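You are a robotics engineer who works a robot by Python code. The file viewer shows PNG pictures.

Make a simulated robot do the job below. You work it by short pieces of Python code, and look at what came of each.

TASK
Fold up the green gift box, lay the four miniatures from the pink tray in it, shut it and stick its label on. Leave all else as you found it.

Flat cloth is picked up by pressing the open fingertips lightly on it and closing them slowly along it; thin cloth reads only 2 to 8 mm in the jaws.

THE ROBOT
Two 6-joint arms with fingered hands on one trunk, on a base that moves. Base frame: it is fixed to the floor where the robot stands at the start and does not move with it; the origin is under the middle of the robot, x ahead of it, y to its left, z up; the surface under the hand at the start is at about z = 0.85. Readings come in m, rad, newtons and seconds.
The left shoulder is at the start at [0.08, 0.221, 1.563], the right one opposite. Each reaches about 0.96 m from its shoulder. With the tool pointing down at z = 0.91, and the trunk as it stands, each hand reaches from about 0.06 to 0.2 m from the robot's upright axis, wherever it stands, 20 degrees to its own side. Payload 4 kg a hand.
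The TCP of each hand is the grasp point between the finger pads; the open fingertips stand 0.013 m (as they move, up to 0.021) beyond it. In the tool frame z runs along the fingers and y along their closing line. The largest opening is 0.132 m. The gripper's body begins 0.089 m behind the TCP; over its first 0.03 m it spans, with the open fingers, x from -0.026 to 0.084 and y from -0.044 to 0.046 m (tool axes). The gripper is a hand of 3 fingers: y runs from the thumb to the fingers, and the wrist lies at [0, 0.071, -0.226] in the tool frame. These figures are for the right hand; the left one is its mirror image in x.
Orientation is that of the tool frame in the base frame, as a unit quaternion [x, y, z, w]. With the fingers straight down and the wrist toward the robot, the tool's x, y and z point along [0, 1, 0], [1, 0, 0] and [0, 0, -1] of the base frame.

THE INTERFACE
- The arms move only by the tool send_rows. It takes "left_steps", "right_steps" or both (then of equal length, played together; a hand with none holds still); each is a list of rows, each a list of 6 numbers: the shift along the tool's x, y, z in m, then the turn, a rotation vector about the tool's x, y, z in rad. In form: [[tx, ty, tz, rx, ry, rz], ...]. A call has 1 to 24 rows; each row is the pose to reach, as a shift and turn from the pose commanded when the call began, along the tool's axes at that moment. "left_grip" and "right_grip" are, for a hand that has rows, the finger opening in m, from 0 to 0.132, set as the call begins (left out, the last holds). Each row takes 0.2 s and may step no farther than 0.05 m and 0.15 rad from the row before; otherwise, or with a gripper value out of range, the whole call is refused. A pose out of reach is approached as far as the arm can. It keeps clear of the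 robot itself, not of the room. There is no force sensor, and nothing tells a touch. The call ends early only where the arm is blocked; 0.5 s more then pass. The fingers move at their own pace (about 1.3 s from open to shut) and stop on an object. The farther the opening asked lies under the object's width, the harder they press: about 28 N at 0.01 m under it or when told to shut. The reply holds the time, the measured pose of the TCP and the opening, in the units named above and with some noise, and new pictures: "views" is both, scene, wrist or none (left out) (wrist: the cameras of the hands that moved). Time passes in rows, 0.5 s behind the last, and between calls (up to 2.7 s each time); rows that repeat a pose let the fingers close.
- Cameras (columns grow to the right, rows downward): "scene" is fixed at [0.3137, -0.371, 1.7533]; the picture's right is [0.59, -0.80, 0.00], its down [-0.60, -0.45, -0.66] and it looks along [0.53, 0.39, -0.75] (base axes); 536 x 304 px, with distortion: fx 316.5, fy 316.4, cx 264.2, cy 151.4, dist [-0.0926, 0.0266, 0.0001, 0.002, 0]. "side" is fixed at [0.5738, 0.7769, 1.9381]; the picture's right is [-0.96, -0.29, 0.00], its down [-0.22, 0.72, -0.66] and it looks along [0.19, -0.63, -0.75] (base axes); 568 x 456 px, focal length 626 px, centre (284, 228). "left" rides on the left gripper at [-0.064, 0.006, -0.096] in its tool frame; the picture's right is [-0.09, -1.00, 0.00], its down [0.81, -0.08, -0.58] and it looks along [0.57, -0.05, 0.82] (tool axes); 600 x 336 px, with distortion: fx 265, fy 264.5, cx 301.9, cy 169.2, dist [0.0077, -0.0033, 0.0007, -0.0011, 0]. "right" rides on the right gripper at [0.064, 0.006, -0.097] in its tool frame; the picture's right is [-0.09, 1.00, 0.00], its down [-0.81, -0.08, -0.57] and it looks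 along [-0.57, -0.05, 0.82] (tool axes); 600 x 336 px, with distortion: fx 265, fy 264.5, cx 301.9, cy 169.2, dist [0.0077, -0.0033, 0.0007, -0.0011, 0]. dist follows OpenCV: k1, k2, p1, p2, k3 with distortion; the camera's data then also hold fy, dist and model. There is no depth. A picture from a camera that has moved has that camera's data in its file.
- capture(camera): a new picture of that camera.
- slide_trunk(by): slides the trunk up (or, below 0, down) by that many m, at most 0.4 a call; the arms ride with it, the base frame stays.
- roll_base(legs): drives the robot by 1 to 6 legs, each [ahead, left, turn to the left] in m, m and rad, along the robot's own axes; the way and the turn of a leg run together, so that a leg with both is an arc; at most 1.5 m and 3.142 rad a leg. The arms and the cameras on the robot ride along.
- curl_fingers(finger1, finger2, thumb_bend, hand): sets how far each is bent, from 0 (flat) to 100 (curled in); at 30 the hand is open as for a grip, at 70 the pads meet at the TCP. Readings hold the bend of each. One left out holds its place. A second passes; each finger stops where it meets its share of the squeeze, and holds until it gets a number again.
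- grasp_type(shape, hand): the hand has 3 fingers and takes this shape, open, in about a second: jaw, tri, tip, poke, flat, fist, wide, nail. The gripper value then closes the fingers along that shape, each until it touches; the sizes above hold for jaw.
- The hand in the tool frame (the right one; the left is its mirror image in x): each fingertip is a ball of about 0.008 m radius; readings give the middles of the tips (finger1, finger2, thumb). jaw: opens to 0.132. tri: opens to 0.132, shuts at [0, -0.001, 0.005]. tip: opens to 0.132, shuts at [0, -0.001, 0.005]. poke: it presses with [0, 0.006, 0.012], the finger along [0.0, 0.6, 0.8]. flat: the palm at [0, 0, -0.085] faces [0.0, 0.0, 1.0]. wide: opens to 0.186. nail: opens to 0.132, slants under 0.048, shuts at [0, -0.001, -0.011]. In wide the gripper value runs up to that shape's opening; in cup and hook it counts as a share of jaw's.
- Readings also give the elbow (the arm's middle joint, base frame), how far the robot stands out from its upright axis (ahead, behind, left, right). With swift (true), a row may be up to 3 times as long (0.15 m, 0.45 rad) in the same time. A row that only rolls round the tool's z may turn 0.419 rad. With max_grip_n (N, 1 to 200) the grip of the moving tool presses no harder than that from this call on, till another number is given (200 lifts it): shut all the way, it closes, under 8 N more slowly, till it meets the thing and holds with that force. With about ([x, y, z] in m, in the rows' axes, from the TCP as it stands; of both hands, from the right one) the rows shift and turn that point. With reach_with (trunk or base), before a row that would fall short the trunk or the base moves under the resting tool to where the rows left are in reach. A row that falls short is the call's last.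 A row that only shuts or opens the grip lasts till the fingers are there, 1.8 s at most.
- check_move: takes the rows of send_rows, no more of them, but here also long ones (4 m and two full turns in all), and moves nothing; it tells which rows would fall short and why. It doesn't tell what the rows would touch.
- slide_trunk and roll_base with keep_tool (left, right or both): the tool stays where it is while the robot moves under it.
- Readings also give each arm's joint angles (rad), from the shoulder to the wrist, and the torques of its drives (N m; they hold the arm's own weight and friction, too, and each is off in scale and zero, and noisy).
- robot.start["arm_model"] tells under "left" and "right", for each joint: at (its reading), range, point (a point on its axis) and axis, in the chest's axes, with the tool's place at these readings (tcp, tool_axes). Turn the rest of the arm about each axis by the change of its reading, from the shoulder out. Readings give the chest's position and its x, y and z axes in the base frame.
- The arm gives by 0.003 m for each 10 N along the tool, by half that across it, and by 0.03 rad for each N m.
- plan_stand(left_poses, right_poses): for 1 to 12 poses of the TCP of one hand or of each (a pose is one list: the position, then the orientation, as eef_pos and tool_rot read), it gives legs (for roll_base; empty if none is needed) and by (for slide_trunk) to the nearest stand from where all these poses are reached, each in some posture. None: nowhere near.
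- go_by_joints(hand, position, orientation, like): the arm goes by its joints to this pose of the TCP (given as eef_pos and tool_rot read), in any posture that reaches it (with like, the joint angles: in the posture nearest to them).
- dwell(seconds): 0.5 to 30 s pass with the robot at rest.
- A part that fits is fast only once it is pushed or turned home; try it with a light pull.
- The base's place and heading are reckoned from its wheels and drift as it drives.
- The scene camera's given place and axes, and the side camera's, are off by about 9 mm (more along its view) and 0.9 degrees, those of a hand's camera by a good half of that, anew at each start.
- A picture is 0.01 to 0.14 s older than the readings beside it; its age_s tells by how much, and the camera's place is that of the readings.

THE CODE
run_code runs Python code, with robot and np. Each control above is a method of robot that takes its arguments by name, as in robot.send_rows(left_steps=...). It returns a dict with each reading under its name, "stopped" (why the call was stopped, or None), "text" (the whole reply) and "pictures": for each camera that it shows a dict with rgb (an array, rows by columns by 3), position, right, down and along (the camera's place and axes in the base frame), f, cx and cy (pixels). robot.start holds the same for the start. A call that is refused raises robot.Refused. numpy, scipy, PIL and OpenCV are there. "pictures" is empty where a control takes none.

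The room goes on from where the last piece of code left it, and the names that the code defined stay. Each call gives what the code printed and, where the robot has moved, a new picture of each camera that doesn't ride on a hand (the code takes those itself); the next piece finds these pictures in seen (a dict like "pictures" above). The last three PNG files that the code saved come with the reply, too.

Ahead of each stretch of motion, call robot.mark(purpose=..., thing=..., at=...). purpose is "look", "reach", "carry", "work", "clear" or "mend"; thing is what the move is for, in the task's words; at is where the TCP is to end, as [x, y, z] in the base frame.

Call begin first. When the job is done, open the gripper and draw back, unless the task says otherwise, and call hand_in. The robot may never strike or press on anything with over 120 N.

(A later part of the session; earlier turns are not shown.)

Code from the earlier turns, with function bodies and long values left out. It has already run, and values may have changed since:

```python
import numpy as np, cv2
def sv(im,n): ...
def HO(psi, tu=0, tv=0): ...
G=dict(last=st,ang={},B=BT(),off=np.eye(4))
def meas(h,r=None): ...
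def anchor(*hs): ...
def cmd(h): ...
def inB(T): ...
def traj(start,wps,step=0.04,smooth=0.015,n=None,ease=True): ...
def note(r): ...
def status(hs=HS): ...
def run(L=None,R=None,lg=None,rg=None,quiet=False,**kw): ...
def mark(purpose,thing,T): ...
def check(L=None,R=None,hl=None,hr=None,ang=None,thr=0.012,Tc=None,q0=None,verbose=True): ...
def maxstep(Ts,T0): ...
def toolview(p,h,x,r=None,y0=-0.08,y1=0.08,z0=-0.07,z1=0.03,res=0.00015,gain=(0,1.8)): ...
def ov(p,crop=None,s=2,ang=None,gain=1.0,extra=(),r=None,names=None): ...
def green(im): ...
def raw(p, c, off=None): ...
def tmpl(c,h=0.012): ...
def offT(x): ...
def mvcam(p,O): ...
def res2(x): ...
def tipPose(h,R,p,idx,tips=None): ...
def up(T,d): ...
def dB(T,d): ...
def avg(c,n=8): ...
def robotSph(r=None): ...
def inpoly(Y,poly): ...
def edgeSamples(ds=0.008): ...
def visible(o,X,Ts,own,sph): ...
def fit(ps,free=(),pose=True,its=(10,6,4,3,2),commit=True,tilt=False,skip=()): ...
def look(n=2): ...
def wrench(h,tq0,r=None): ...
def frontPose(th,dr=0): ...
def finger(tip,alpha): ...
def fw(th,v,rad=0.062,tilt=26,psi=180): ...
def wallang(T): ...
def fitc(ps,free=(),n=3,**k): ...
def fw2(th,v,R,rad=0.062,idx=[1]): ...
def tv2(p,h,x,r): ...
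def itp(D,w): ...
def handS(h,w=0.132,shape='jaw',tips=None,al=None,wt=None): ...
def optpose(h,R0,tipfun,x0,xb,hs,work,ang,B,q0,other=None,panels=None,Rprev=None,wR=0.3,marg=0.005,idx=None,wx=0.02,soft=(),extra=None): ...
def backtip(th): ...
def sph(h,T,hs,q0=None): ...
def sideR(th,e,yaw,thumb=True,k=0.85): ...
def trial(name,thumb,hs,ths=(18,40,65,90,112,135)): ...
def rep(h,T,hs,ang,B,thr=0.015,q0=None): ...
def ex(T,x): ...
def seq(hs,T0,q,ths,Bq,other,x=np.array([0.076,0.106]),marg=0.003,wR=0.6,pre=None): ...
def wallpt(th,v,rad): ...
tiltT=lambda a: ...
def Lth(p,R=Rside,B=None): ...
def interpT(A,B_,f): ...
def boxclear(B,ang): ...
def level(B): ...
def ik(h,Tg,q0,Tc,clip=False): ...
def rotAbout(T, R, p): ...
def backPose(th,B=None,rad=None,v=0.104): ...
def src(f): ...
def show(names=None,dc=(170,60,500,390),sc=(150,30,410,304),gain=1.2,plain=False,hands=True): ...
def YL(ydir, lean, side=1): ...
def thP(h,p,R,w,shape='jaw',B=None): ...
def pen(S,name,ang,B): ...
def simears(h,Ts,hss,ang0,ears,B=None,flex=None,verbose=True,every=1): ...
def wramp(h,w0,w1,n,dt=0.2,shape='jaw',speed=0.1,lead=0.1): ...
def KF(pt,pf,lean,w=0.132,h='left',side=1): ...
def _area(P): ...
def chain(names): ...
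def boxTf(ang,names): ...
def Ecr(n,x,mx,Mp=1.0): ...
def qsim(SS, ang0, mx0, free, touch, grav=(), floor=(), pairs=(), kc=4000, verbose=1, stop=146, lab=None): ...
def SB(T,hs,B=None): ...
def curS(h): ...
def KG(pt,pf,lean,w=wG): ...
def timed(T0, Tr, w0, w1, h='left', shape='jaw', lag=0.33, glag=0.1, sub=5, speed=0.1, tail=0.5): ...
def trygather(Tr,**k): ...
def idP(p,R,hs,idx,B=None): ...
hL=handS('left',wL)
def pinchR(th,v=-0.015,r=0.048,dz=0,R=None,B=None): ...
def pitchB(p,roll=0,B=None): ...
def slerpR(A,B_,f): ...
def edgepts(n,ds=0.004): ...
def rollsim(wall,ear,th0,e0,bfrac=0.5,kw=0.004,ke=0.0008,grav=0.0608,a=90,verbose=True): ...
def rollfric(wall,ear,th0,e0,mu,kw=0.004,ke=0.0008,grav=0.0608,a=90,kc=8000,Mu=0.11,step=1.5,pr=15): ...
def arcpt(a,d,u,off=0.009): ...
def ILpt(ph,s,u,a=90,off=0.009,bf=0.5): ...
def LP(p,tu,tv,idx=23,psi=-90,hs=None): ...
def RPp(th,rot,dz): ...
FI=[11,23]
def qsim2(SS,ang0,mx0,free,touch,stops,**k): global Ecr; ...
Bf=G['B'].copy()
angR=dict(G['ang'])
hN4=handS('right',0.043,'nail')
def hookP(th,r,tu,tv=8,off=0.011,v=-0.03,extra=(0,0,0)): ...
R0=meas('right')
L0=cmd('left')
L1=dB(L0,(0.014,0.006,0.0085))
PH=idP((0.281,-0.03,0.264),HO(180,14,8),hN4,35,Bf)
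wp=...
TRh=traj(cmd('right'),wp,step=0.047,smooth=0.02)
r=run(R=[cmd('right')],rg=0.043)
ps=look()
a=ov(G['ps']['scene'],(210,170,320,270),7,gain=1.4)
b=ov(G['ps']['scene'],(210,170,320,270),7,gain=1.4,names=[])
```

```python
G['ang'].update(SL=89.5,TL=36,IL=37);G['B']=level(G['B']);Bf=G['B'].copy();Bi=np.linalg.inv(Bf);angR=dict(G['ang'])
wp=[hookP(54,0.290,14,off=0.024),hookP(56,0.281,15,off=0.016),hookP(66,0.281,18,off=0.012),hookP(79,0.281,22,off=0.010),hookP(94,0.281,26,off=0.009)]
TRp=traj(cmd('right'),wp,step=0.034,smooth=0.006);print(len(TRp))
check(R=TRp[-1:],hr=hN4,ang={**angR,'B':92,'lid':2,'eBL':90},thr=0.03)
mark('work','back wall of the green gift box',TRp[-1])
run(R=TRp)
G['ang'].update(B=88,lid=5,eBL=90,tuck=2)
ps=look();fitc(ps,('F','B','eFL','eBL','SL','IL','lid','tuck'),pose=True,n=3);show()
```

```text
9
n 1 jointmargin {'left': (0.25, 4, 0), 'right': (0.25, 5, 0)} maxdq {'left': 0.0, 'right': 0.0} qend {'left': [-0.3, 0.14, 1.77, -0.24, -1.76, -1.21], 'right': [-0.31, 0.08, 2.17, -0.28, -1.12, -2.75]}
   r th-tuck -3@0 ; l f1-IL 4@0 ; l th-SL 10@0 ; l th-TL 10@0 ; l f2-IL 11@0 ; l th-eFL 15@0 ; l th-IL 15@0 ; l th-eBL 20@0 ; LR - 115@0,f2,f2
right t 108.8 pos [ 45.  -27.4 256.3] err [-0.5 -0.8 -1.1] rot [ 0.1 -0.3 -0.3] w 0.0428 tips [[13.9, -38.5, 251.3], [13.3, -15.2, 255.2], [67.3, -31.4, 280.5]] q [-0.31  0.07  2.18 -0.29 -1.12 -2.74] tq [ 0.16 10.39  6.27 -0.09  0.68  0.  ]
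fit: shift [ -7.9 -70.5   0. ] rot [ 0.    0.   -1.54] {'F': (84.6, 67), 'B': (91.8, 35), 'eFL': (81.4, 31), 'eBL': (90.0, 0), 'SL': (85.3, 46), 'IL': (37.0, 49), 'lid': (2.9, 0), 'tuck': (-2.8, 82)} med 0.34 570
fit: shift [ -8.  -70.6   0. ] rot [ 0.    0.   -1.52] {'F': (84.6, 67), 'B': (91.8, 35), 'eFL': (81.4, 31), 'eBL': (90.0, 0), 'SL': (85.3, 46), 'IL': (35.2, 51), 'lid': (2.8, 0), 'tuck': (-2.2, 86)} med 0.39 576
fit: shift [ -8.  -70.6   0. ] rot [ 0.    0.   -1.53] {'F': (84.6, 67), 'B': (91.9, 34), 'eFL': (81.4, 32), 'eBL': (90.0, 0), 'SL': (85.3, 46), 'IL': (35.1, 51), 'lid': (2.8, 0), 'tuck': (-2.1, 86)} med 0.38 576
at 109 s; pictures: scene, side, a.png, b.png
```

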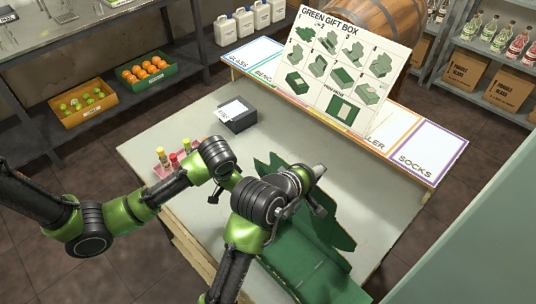

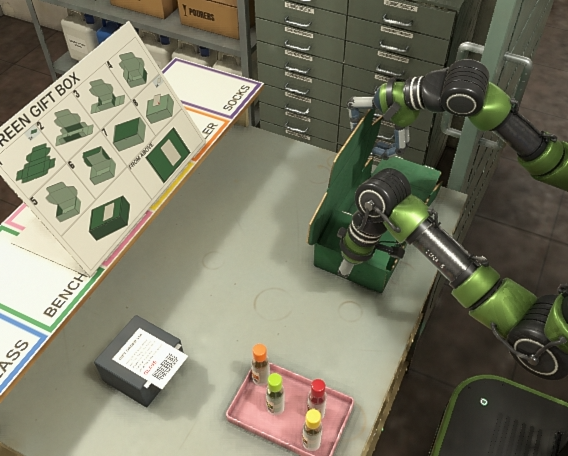

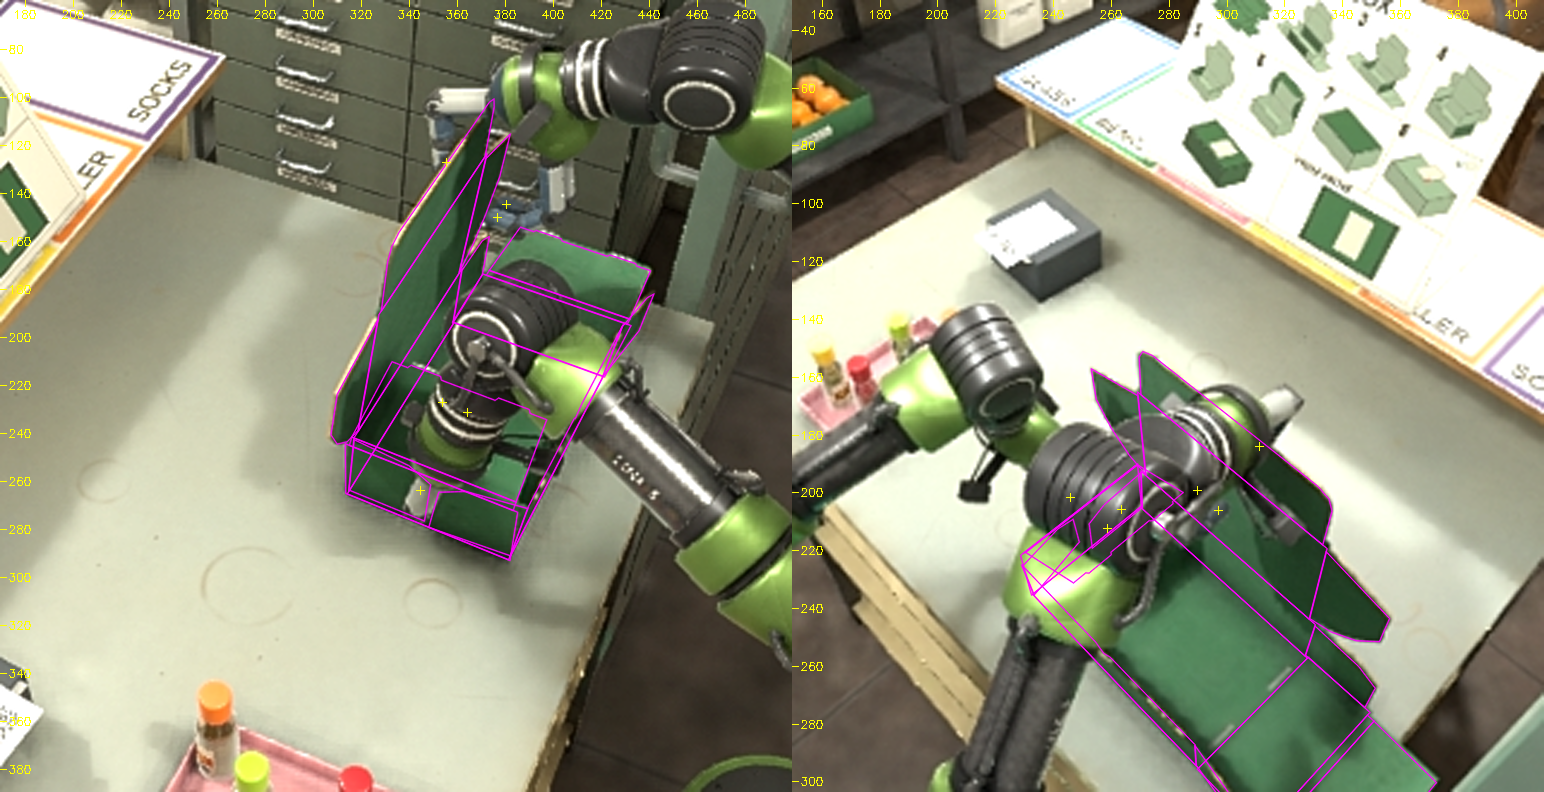

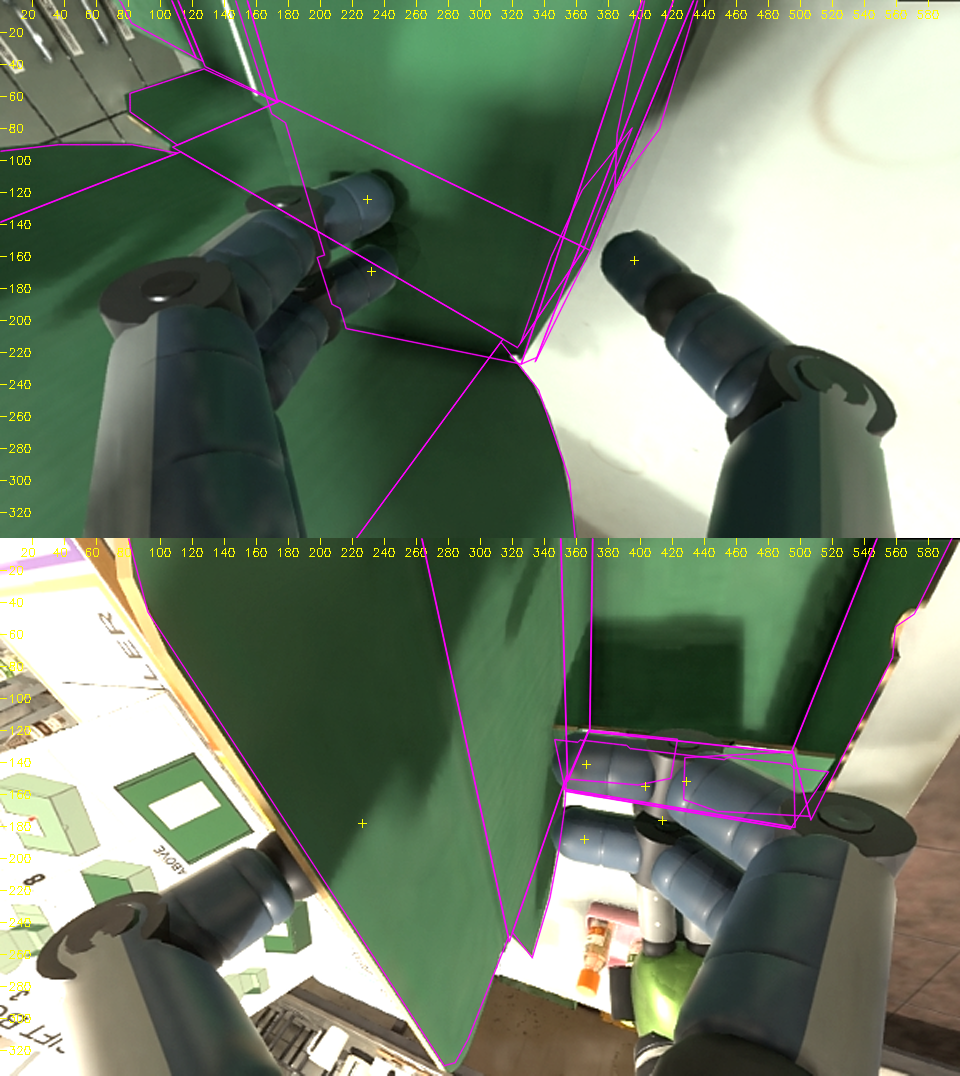

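```python
G['B']=level(G['B']);Bf=G['B'].copy();Bi=np.linalg.inv(Bf);angR=dict(G['ang']);status(('left',))
Lm=meas('left');L0=cmd('left')
def FT(F,lean,tu,u=0.002,hs=None): return LP((u,F[0],F[1]),tu,-lean,FI,hs=hs)
Y=[FT((0.0675,0.096),31,15),FT((0.062,0.080),24,15),FT((0.0585,0.063),17,15)]
for T in Y: print(np.round(SB(T,hL)[[11,23,35],:3]*1000).tolist())
hC=handS('left',0.008)
Z=idP((0.0,0.1175,0.034),HO(-90,15,-5),hC,[11,23,35,35],Bf)
Td=traj(Lm,Y,step=0.003,smooth=0.004);hd=[hL]*len(Td)
for f in np.linspace(0,1,13)[1:]: Td.append(interpT(Y[-1],Z,f));hd.append(handS('left',0.06-0.052*f))
SS=[SB(T,x) for T,x in zip(Td,hd)]
o,m=qsim2(SS,angR,{'SL':91,'TL':38,'IL':38},['SL','TL','IL'],['SL','TL','IL'],{'SL':91,'TL':92},grav=['SL','IL'],floor=[],verbose=3)
check(L=Td,hl=hd,hr=hN4,ang=[{**a,'eFL':a['SL'],'eBL':a['SL']} for a in o],thr=0.03)
```

```text
left t 108.8 pos [ -0.  112.8 101.5] err [-2.1 -0.3 -0.5] rot [-0.1  0.1  0.1] w 0.0601 tips [[-9.2, 76.1, 113.2], [13.0, 79.7, 119.2], [1.1, 145.1, 78.3]] q [-0.3   0.13  1.79 -0.24 -1.77 -1.21] tq [ 0.56  9.51  7.12 -0.23  0.07  0.1 ]
[[-10.0, 66.0, 93.0], [14.0, 69.0, 99.0], [2.0, 133.0, 58.0]]
[[-10.0, 61.0, 77.0], [14.0, 63.0, 83.0], [2.0, 132.0, 50.0]]
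[[-10.0, 58.0, 60.0], [14.0, 59.0, 66.0], [2.0, 132.0, 42.0]]
0 SL 91 TL 34 IL 32 | IL:s11(-10,255,-8) 2.2N
3 SL 91 TL 39 IL 36 | IL:s11(-10,255,-8) 2.8N
6 SL 91 TL 48 IL 36 | IL:s11(-10,256,-8) 2.8N
9 SL 90 TL 55 IL 37 | IL:s11(-10,259,-8) 2.8N
12 SL 88 TL 61 IL 36 | SL:s35(2,176,-9) 0.4N IL:s11(-10,262,-8) 2.5N
15 SL 88 TL 64 IL 36 | SL:s35(2,174,-9) 0.6N IL:s11(-10,262,-8) 2.5N
18 SL 88 TL 67 IL 36 | SL:s35(2,172,-9) 0.8N IL:s11(-10,263,-8) 2.4N
21 SL 89 TL 70 IL 36 | SL:s35(2,171,-9) 1.0N IL:s11(-10,264,-8) 2.4N
24 SL 89 TL 73 IL 36 | SL:s35(2,169,-9) 1.3N IL:s11(-10,265,-8) 2.4N
27 SL 88 TL 76 IL 36 | SL:s35(2,167,-9) 1.5N IL:s11(-10,266,-8) 2.3N
30 SL 88 TL 79 IL 36 | SL:s35(2,165,-9) 1.7N IL:s11(-10,267,-8) 2.3N
33 SL 88 TL 81 IL 36 | SL:s35(2,164,-9) 1.9N IL:s11(-10,269,-8) 2.2N
36 SL 88 TL 86 IL 36 | SL:s35(2,163,-8) 2.3N IL:s11(-10,267,-8) 2.3N
39 SL 88 TL 92 IL 43 | SL:s35(1,161,-8) 3.6N IL:s11(-10,260,-8) 2.9N
42 SL 88 TL 92 IL 59 | SL:s35(1,159,-8) 5.3N IL:s11(-11,256,-8) 3.1N
45 SL 88 TL 92 IL 75 | SL:s35(0,157,-7) 6.8N IL:s11(-11,255,-8) 3.2N
47 SL 88 TL 92 IL 86 | SL:s35(-0,155,-7) 8.5N IL:s23(12,250,-8) 3.6N
n 48 jointmargin {'left': (0.25, 4, 47), 'right': (0.25, 5, 0)} maxdq {'left': 0.02, 'right': 0.0} qend {'left': [-0.5, 0.2, 1.5, -0.66, -1.76, -1.1], 'right': [-0.31, 0.08, 2.17, -0.28, -1.12, -2.75]}
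   l th-SL -2@47 ; l f2-IL -1@47 ; l f1-IL -1@47 ; r th-tuck -0@0 ; l th-eBL -0@47 ; l th-eFL 1@47 ; l f2-eBL 7@47 ; l f1-eFL 7@47 ; l th-IL 8@47 ; l f2-SL 9@47 ; l f1-SL 9@47 ; l th-TL 12@3 ; l f1-eBL 13@47 ; l f2-eFL 15@47 ; LR - 20@47,wrist,f2 ; l f2-TL 21@47 ; l f1-base 22@47 ; l f1-TL 23@47 ; l f1-table 24@47 ; l th-base 24@47 ; l th-table 25@47 ; l cam-F 25@47 ; l f2-base 28@47 ; l cam-SL 28@47 ; l cam-eFL 29@47 ; l cam-TL 30@47 ; l cam-IL 30@47 ; l f2-table 30@47
at 109 s; pictures: none, as the robot has not moved
```

```python
Y=[FT((0.0655,0.096),28,15,u=0.001),FT((0.059,0.080),18,16,u=-0.001),FT((0.056,0.0615),8,17,u=-0.003)]
for T in Y: print(np.round(SB(T,hL)[[11,23,35],:3]*1000).tolist())
off=np.eye(4);off[:3,3]=(L0[:3,3]-Lm[:3,3])*0.5
TLy=traj(L0,[off@T for T in Y],n=6,smooth=0.004);print(maxstep(TLy,L0))
check(L=TLy[-1:],hl=hL,hr=hN4,ang={**angR,'SL':90,'TL':70,'IL':50},thr=0.02)
mark('work','left inner wall of the green gift box',TLy[-1])
r=run(L=TLy);print([l for l in r['text'].split('\n') if not l.startswith(('left_','right_','chest','robot','trunk','stands'))])
G['ang'].update(SL=88,TL=65,IL=55)
ps=look();fitc(ps,('F','B','SL','IL','lid'),pose=True,n=3);show()
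```

```text
[[-11.0, 64.0, 93.0], [13.0, 67.0, 99.0], [1.0, 133.0, 61.0]]
[[-13.0, 58.0, 77.0], [11.0, 60.0, 83.0], [-1.0, 132.0, 57.0]]
[[-14.0, 56.0, 58.0], [8.0, 56.0, 65.0], [-3.0, 132.0, 52.0]]
(np.float64(0.015138673381150079), 0.08257458454914884)
n 1 jointmargin {'left': (0.21, 4, 0), 'right': (0.25, 5, 0)} maxdq {'left': 0.0, 'right': 0.0} qend {'left': [-0.54, 0.2, 1.57, -0.63, -1.8, -1.08], 'right': [-0.31, 0.08, 2.17, -0.28, -1.12, -2.75]}
   l th-eFL -2@0 ; r th-tuck -0@0 ; l f1-IL 0@0 ; l th-SL 1@0 ; l th-eBL 4@0 ; l f2-IL 6@0 ; l th-TL 11@0 ; LR - 11@0,wrist,f2 ; l th-IL 19@0
left t 110.6 pos [-4.  92.5 60.1] err [-0.5 -1.1 -1.2] rot [ 0.   0.  -0.1] w 0.0601 tips [[-13.2, 54.1, 56.8], [8.7, 55.0, 64.4], [-2.3, 131.1, 50.8]] q [-0.55  0.19  1.58 -0.63 -1.8  -1.08] tq [ 0.19 10.62  6.55 -0.42 -0.11  0.07]
['time: 110.6', "left joints allow a turn about the tool's z of: [1.745, -0.349]"]
fit: shift [ -8.5 -70.7   0. ] rot [ 0.    0.   -1.44] {'F': (86.0, 77), 'B': (91.7, 52), 'SL': (89.6, 35), 'IL': (55.1, 88), 'lid': (2.8, 0)} med 0.34 591
fit: shift [ -8.5 -70.8   0. ] rot [ 0.    0.   -1.44] {'F': (86.0, 78), 'B': (91.7, 52), 'SL': (89.6, 35), 'IL': (55.1, 88), 'lid': (2.8, 0)} med 0.34 592
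fit: shift [ -8.5 -70.8   0. ] rot [ 0.    0.   -1.44] {'F': (86.0, 77), 'B': (91.8, 52), 'SL': (89.6, 36), 'IL': (55.1, 87), 'lid': (2.8, 0)} med 0.33 591
at 111 s; pictures: scene, side, a.png, b.png
```

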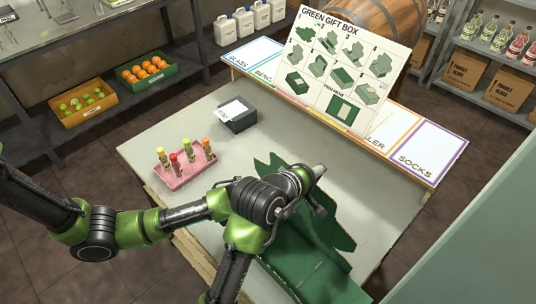

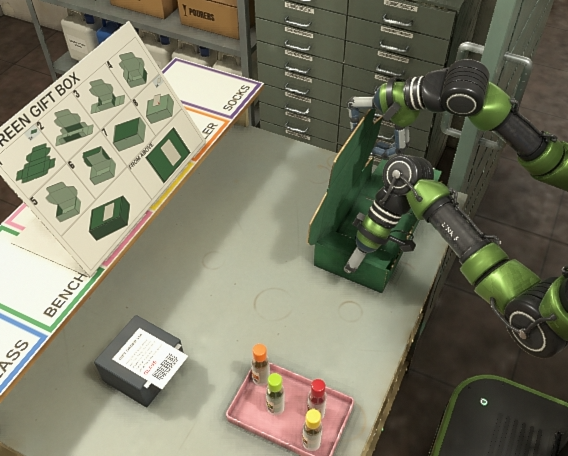

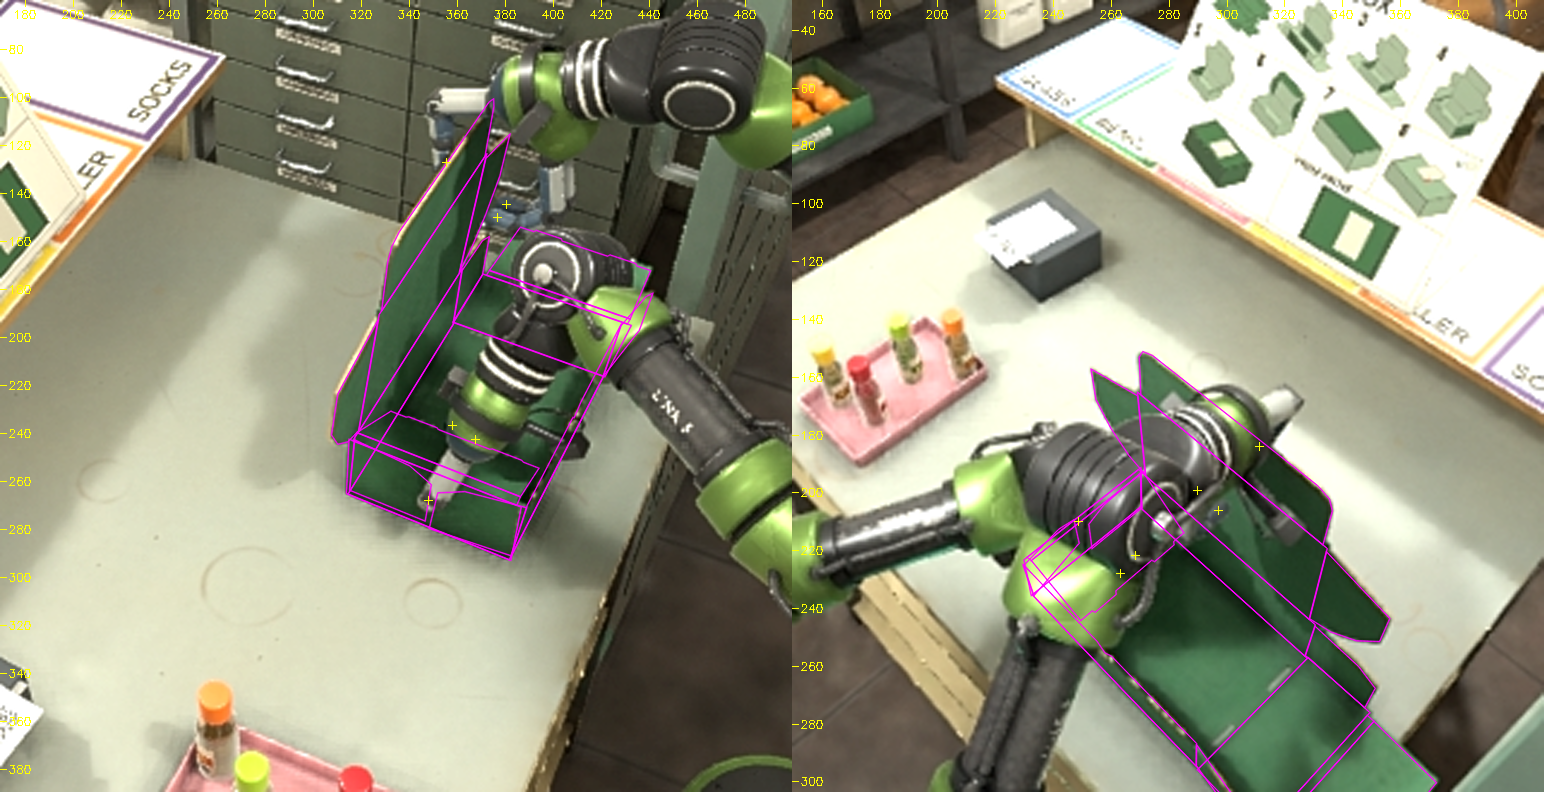

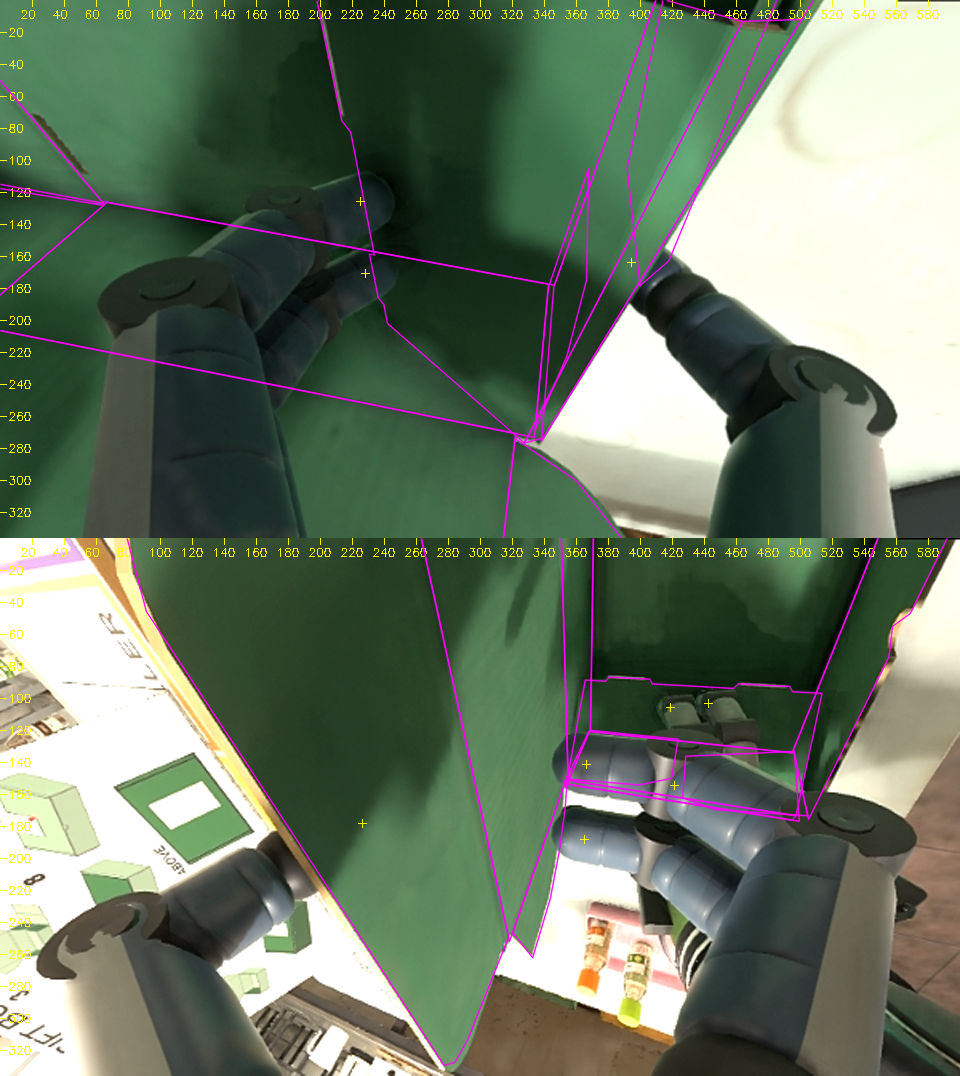

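```python
G['B']=level(G['B']);Bf=G['B'].copy();Bi=np.linalg.inv(Bf);angR=dict(G['ang']);anchor('left');L0=cmd('left')
Z=idP((-0.002,0.1185,0.034),HO(-90,16,-2),hC,[11,23,35,35],Bf)
check(L=[Z],hl=hC,hr=hN4,ang={**angR,'SL':90,'TL':90,'IL':90},thr=0.02)
TLz=[]
for f,g in[(0.3,0.42),(0.6,0.72),(0.85,0.92),(1,1)]:
    T=interpT(L0,Z,f);T[2,3]=L0[2,3]+(Z[2,3]-L0[2,3])*g;TLz.append(T)
mark('work','left inner wall of the green gift box',Z)
r=run(L=TLz,lg=0.0)
def extra(r): print([l for l in r['text'].split('\n') if not l.startswith(('left_','right_','chest','robot','trunk','stands','left joints','right joints'))])
extra(r);print(r['left_bend'],r['left_fingertips'])
G['ang'].update(SL=90,TL=85,IL=90)
ps=look();fitc(ps,('F','B','SL','IL','lid'),pose=True,n=3);show(gain=1.6)
```

```text
n 1 jointmargin {'left': (0.23, 4, 0), 'right': (0.25, 5, 0)} maxdq {'left': 0.0, 'right': 0.0} qend {'left': [-0.53, 0.2, 1.49, -0.71, -1.77, -1.08], 'right': [-0.31, 0.08, 2.17, -0.28, -1.12, -2.75]}
   l th-eFL -5@0 ; l f2-IL -1@0 ; l f1-IL -1@0 ; r th-tuck -1@0 ; l th-SL -0@0 ; l th-eBL 4@0 ; l f2-eBL 4@0 ; l f2-SL 7@0 ; l f1-SL 7@0 ; l th-IL 8@0 ; l f1-eBL 12@0 ; LR - 13@0,wrist,f2 ; l f1-eFL 14@0
left t 112.0 pos [ -3.8 119.   38. ] err [-0.6  0.9 -0.3] rot [-0.1 -0.  -0.2] w 0.0431 tips [[-13.6, 87.9, 31.1], [8.6, 92.1, 38.0], [-2.5, 147.4, 33.9]] q [-0.53  0.19  1.52 -0.71 -1.78 -1.09] tq [ 0.98 10.35  7.3  -0.74 -0.14  0.08]
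['time: 112.0']
[56.0, 59.0, 57.0] [[-0.0115, 0.0309, 0.0051], [0.0118, 0.0268, 0.0044], [0.0003, -0.0285, 0.0033]]
fit: shift [-10.9 -53.9   0. ] rot [ 0.    0.   -2.77] {'F': (86.2, 76), 'B': (91.2, 60), 'SL': (104.7, 29), 'IL': (71.2, 37), 'lid': (2.7, 0)} med 0.36 545
fit: shift [-10.8 -53.5   0. ] rot [ 0.   0.  -2.8] {'F': (86.2, 75), 'B': (91.5, 59), 'SL': (106.8, 30), 'IL': (70.3, 39), 'lid': (2.3, 0)} med 0.36 554
fit: shift [-10.9 -53.4   0. ] rot [ 0.   0.  -2.8] {'F': (86.2, 75), 'B': (91.6, 60), 'SL': (105.5, 30), 'IL': (70.8, 36), 'lid': (2.1, 0)} med 0.38 554
at 112 s; pictures: scene, side, a.png, b.png
```

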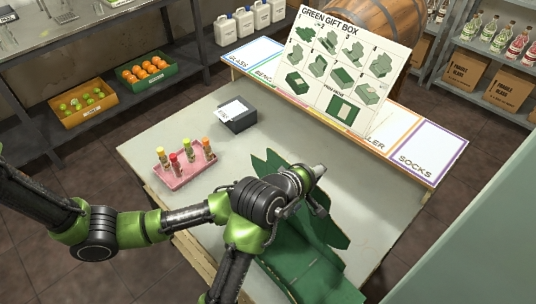

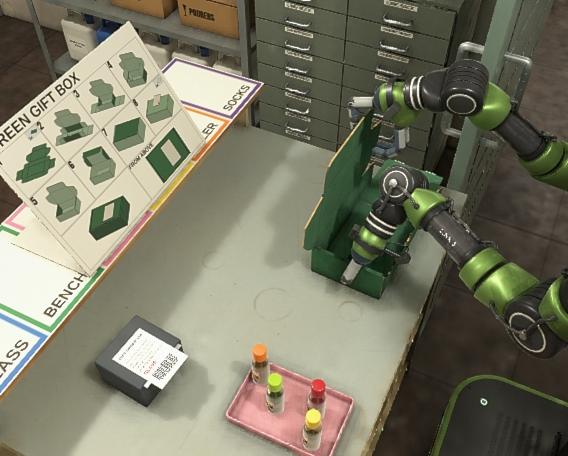

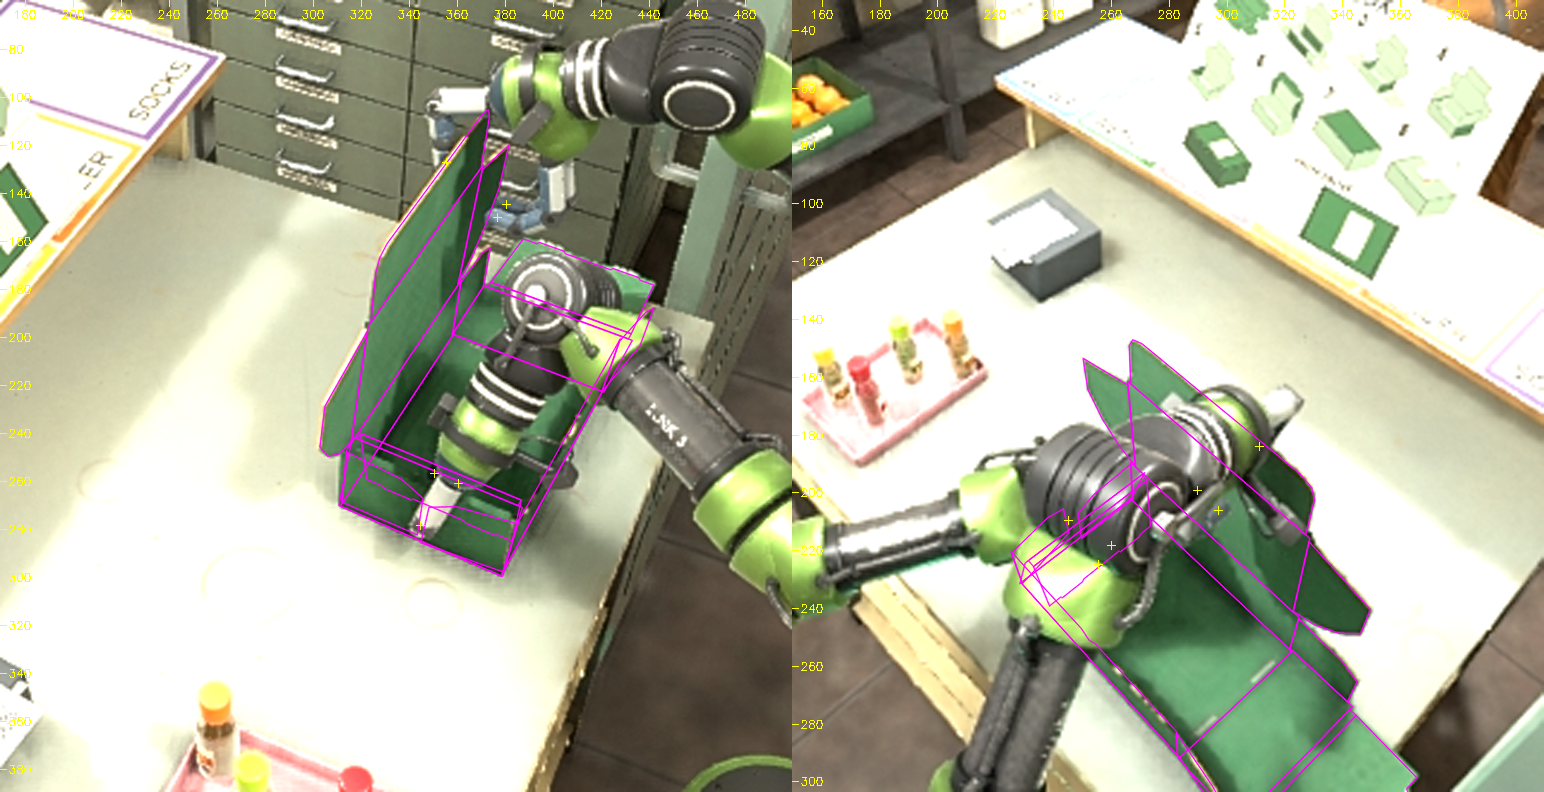

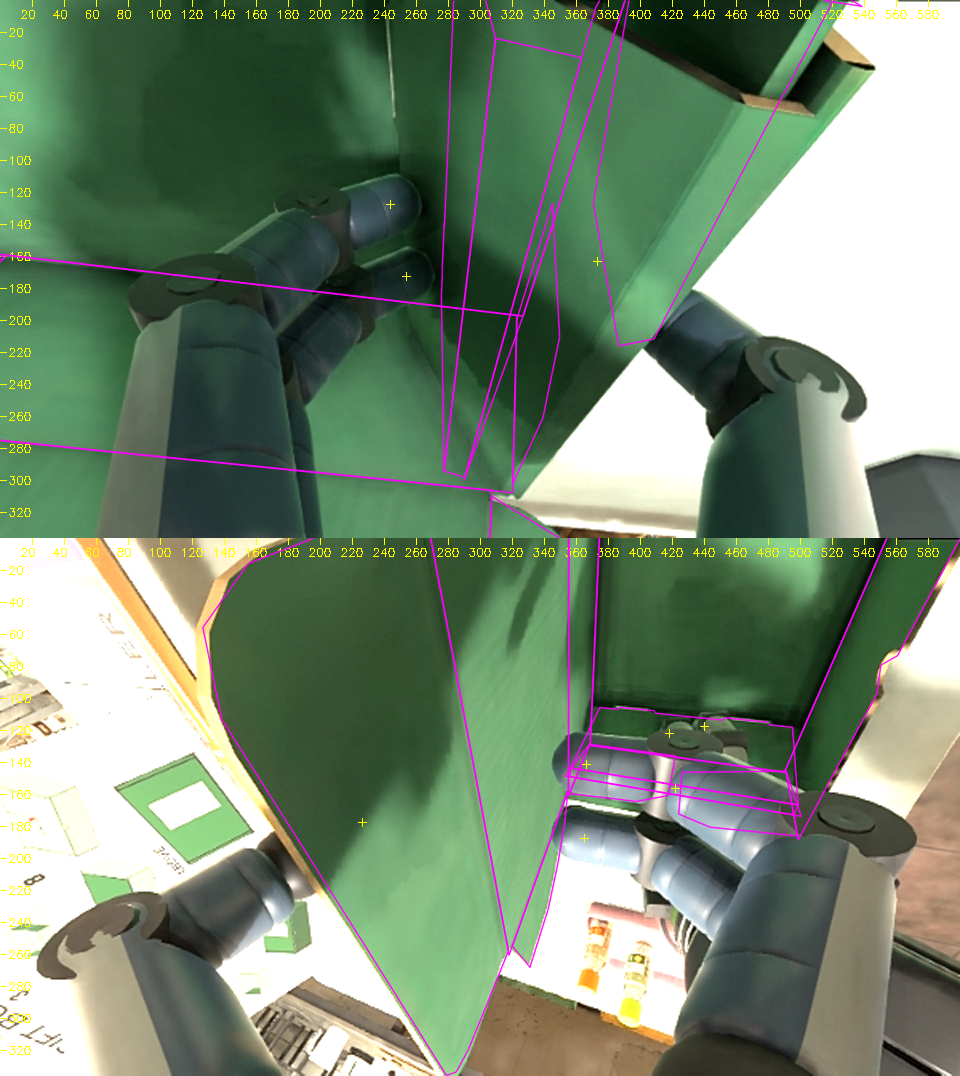

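```python
r=note(robot.dwell(seconds=0.5));status(('left',));extra(r);print(r['left_bend'],r['left_fingertips'])
G['ang'].update(SL=90,TL=85,IL=90)
ps=look();fitc(ps,('F','B','SL','lid'),pose=True,n=3);show(gain=1.6)
```

```text
left t 113.5 pos [ -1.8 100.8  38.5] err [1.  0.  0.2] rot [-0.1 -0.  -0.2] w 0.0248 tips [[-11.5, 82.2, 32.0], [11.7, 85.3, 38.3], [-1.6, 119.0, 36.2]] q [-0.53  0.19  1.51 -0.71 -1.77 -1.09] tq [ 0.86 11.13  8.09 -0.59  0.05  0.13]
['time: 113.5']
[65.0, 65.0, 63.0] [[-0.0116, 0.0181, 0.0041], [0.0125, 0.0157, 0.0044], [0.0001, -0.0183, 0.0017]]
fit: shift [-11.7 -65.2   0. ] rot [ 0.    0.   -2.81] {'F': (85.8, 76), 'B': (91.2, 61), 'SL': (81.7, 34), 'lid': (2.7, 0)} med 0.33 522
fit: shift [-11.8 -65.4   0. ] rot [ 0.    0.   -2.81] {'F': (85.9, 78), 'B': (91.1, 63), 'SL': (81.5, 34), 'lid': (2.8, 0)} med 0.33 519
fit: shift [-11.8 -65.4   0. ] rot [ 0.    0.   -2.81] {'F': (85.9, 78), 'B': (91.1, 63), 'SL': (81.5, 34), 'lid': (2.8, 0)} med 0.32 519
at 114 s; pictures: scene, side, a.png, b.png
```

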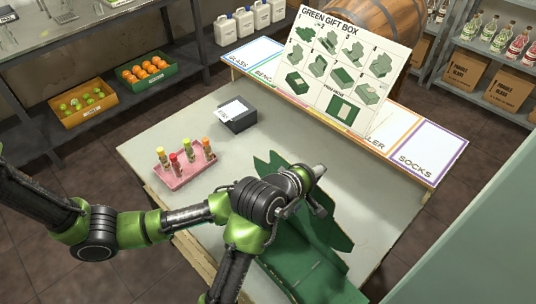

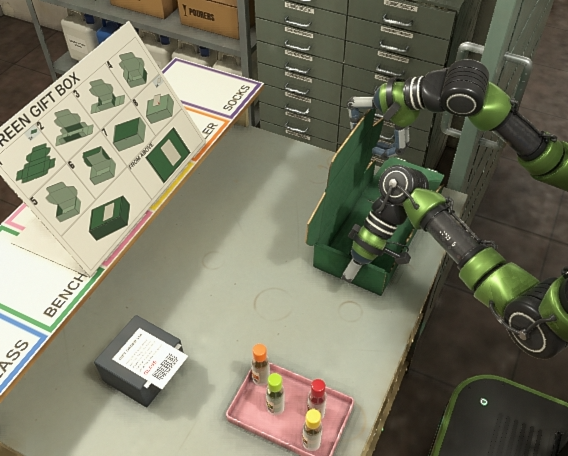

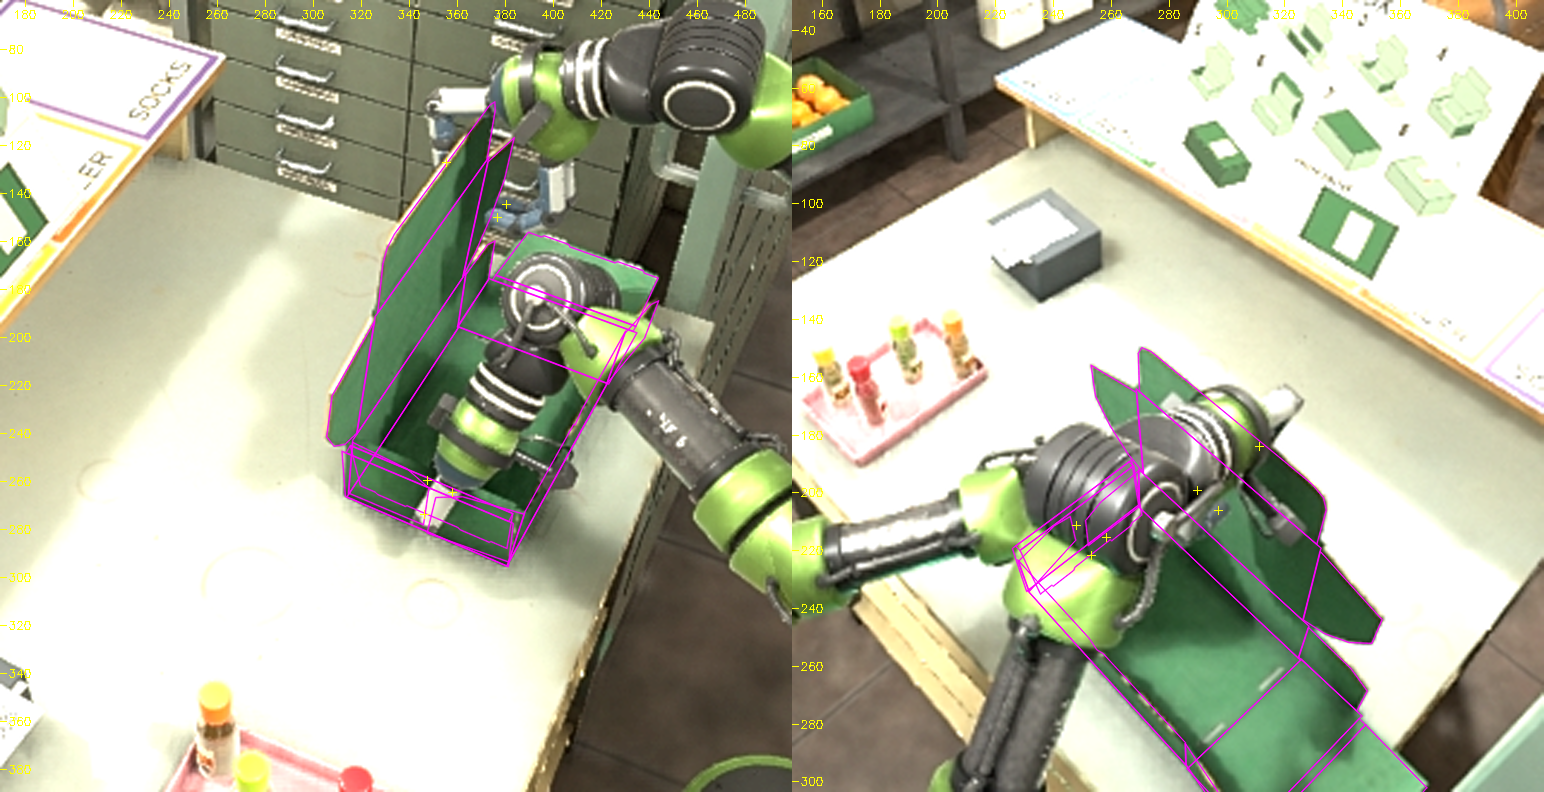

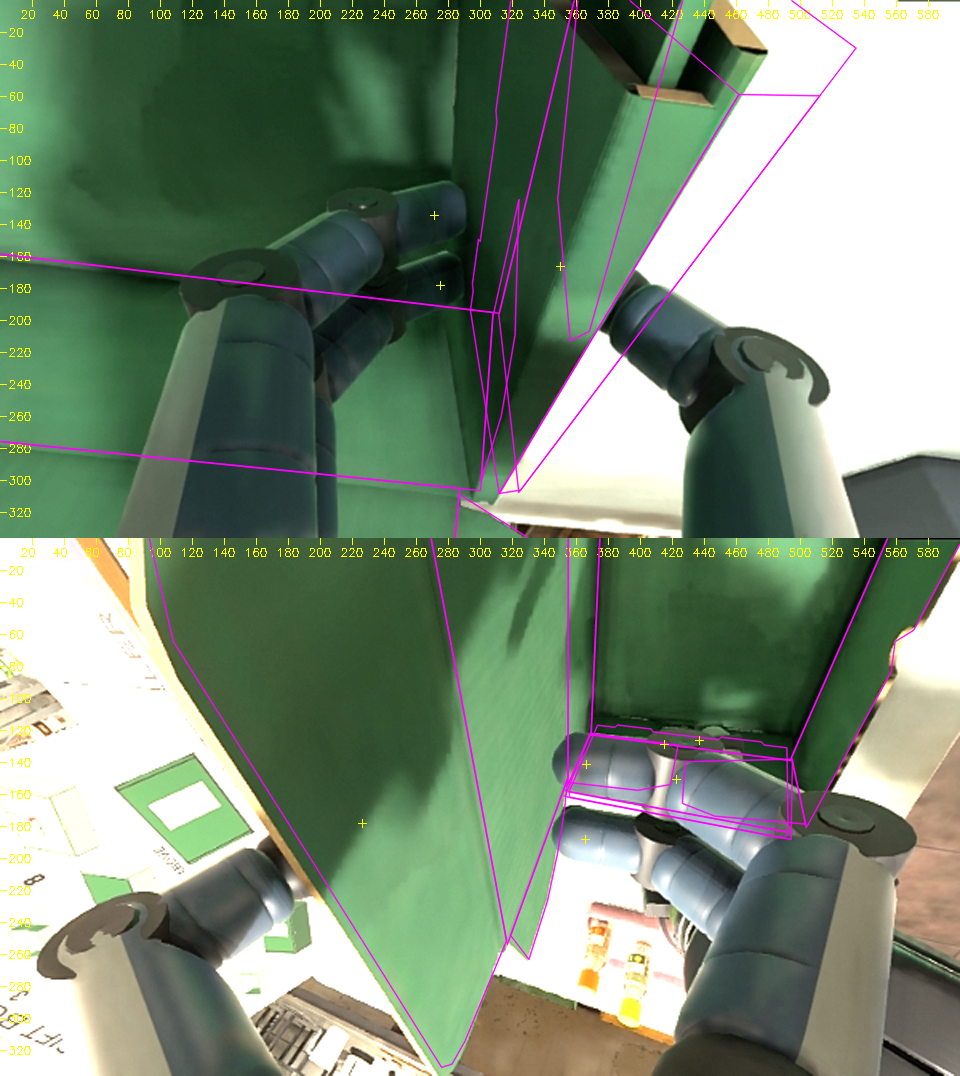

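```python
r=note(robot.dwell(seconds=1.0));status(('left',));extra(r);print(r['left_bend'],r['left_fingertips'])
G['ang'].update(SL=90,TL=85,IL=85)
ps=look();fitc(ps,('F','B','lid'),pose=True,n=2)
p=G['ps']['left'];a=ov(p,(200,0,520,336),2.6,gain=1.8,names=[]);b=ov(p,(200,0,520,336),2.6,gain=1.8,names=['SL','TL','IL','base']);sv(np.hstack([a,b]),'a.png')
p=G['ps']['right'];a=ov(p,(340,60,540,220),4,gain=3,names=[]);b=ov(p,(340,60,540,220),4,gain=3,names=['SL','TL','IL','base']);sv(np.hstack([a,b]),'b.png')
```

```text
left t 115.5 pos [ -1.5 112.8  38.4] err [1.  0.  0.1] rot [-0.2 -0.  -0.3] w 0.0149 tips [[-12.8, 103.0, 33.0], [11.3, 102.4, 37.9], [-1.9, 124.1, 36.4]] q [-0.53  0.19  1.51 -0.71 -1.77 -1.09] tq [ 0.7  11.43  7.87 -0.69  0.    0.19]
['time: 115.5']
[70.0, 70.0, 66.0] [[-0.0126, 0.0094, 0.0024], [0.0119, 0.0106, 0.0044], [-0.0006, -0.0114, 0.0015]]
fit: shift [-11.8 -72.1   0. ] rot [ 0.    0.   -2.51] {'F': (85.0, 75), 'B': (91.0, 66), 'lid': (3.0, 0)} med 0.34 514
fit: shift [-11.7 -72.1   0. ] rot [ 0.    0.   -2.51] {'F': (85.0, 75), 'B': (91.0, 64), 'lid': (3.1, 0)} med 0.34 513
at 116 s; pictures: scene, side, a.png, b.png
```

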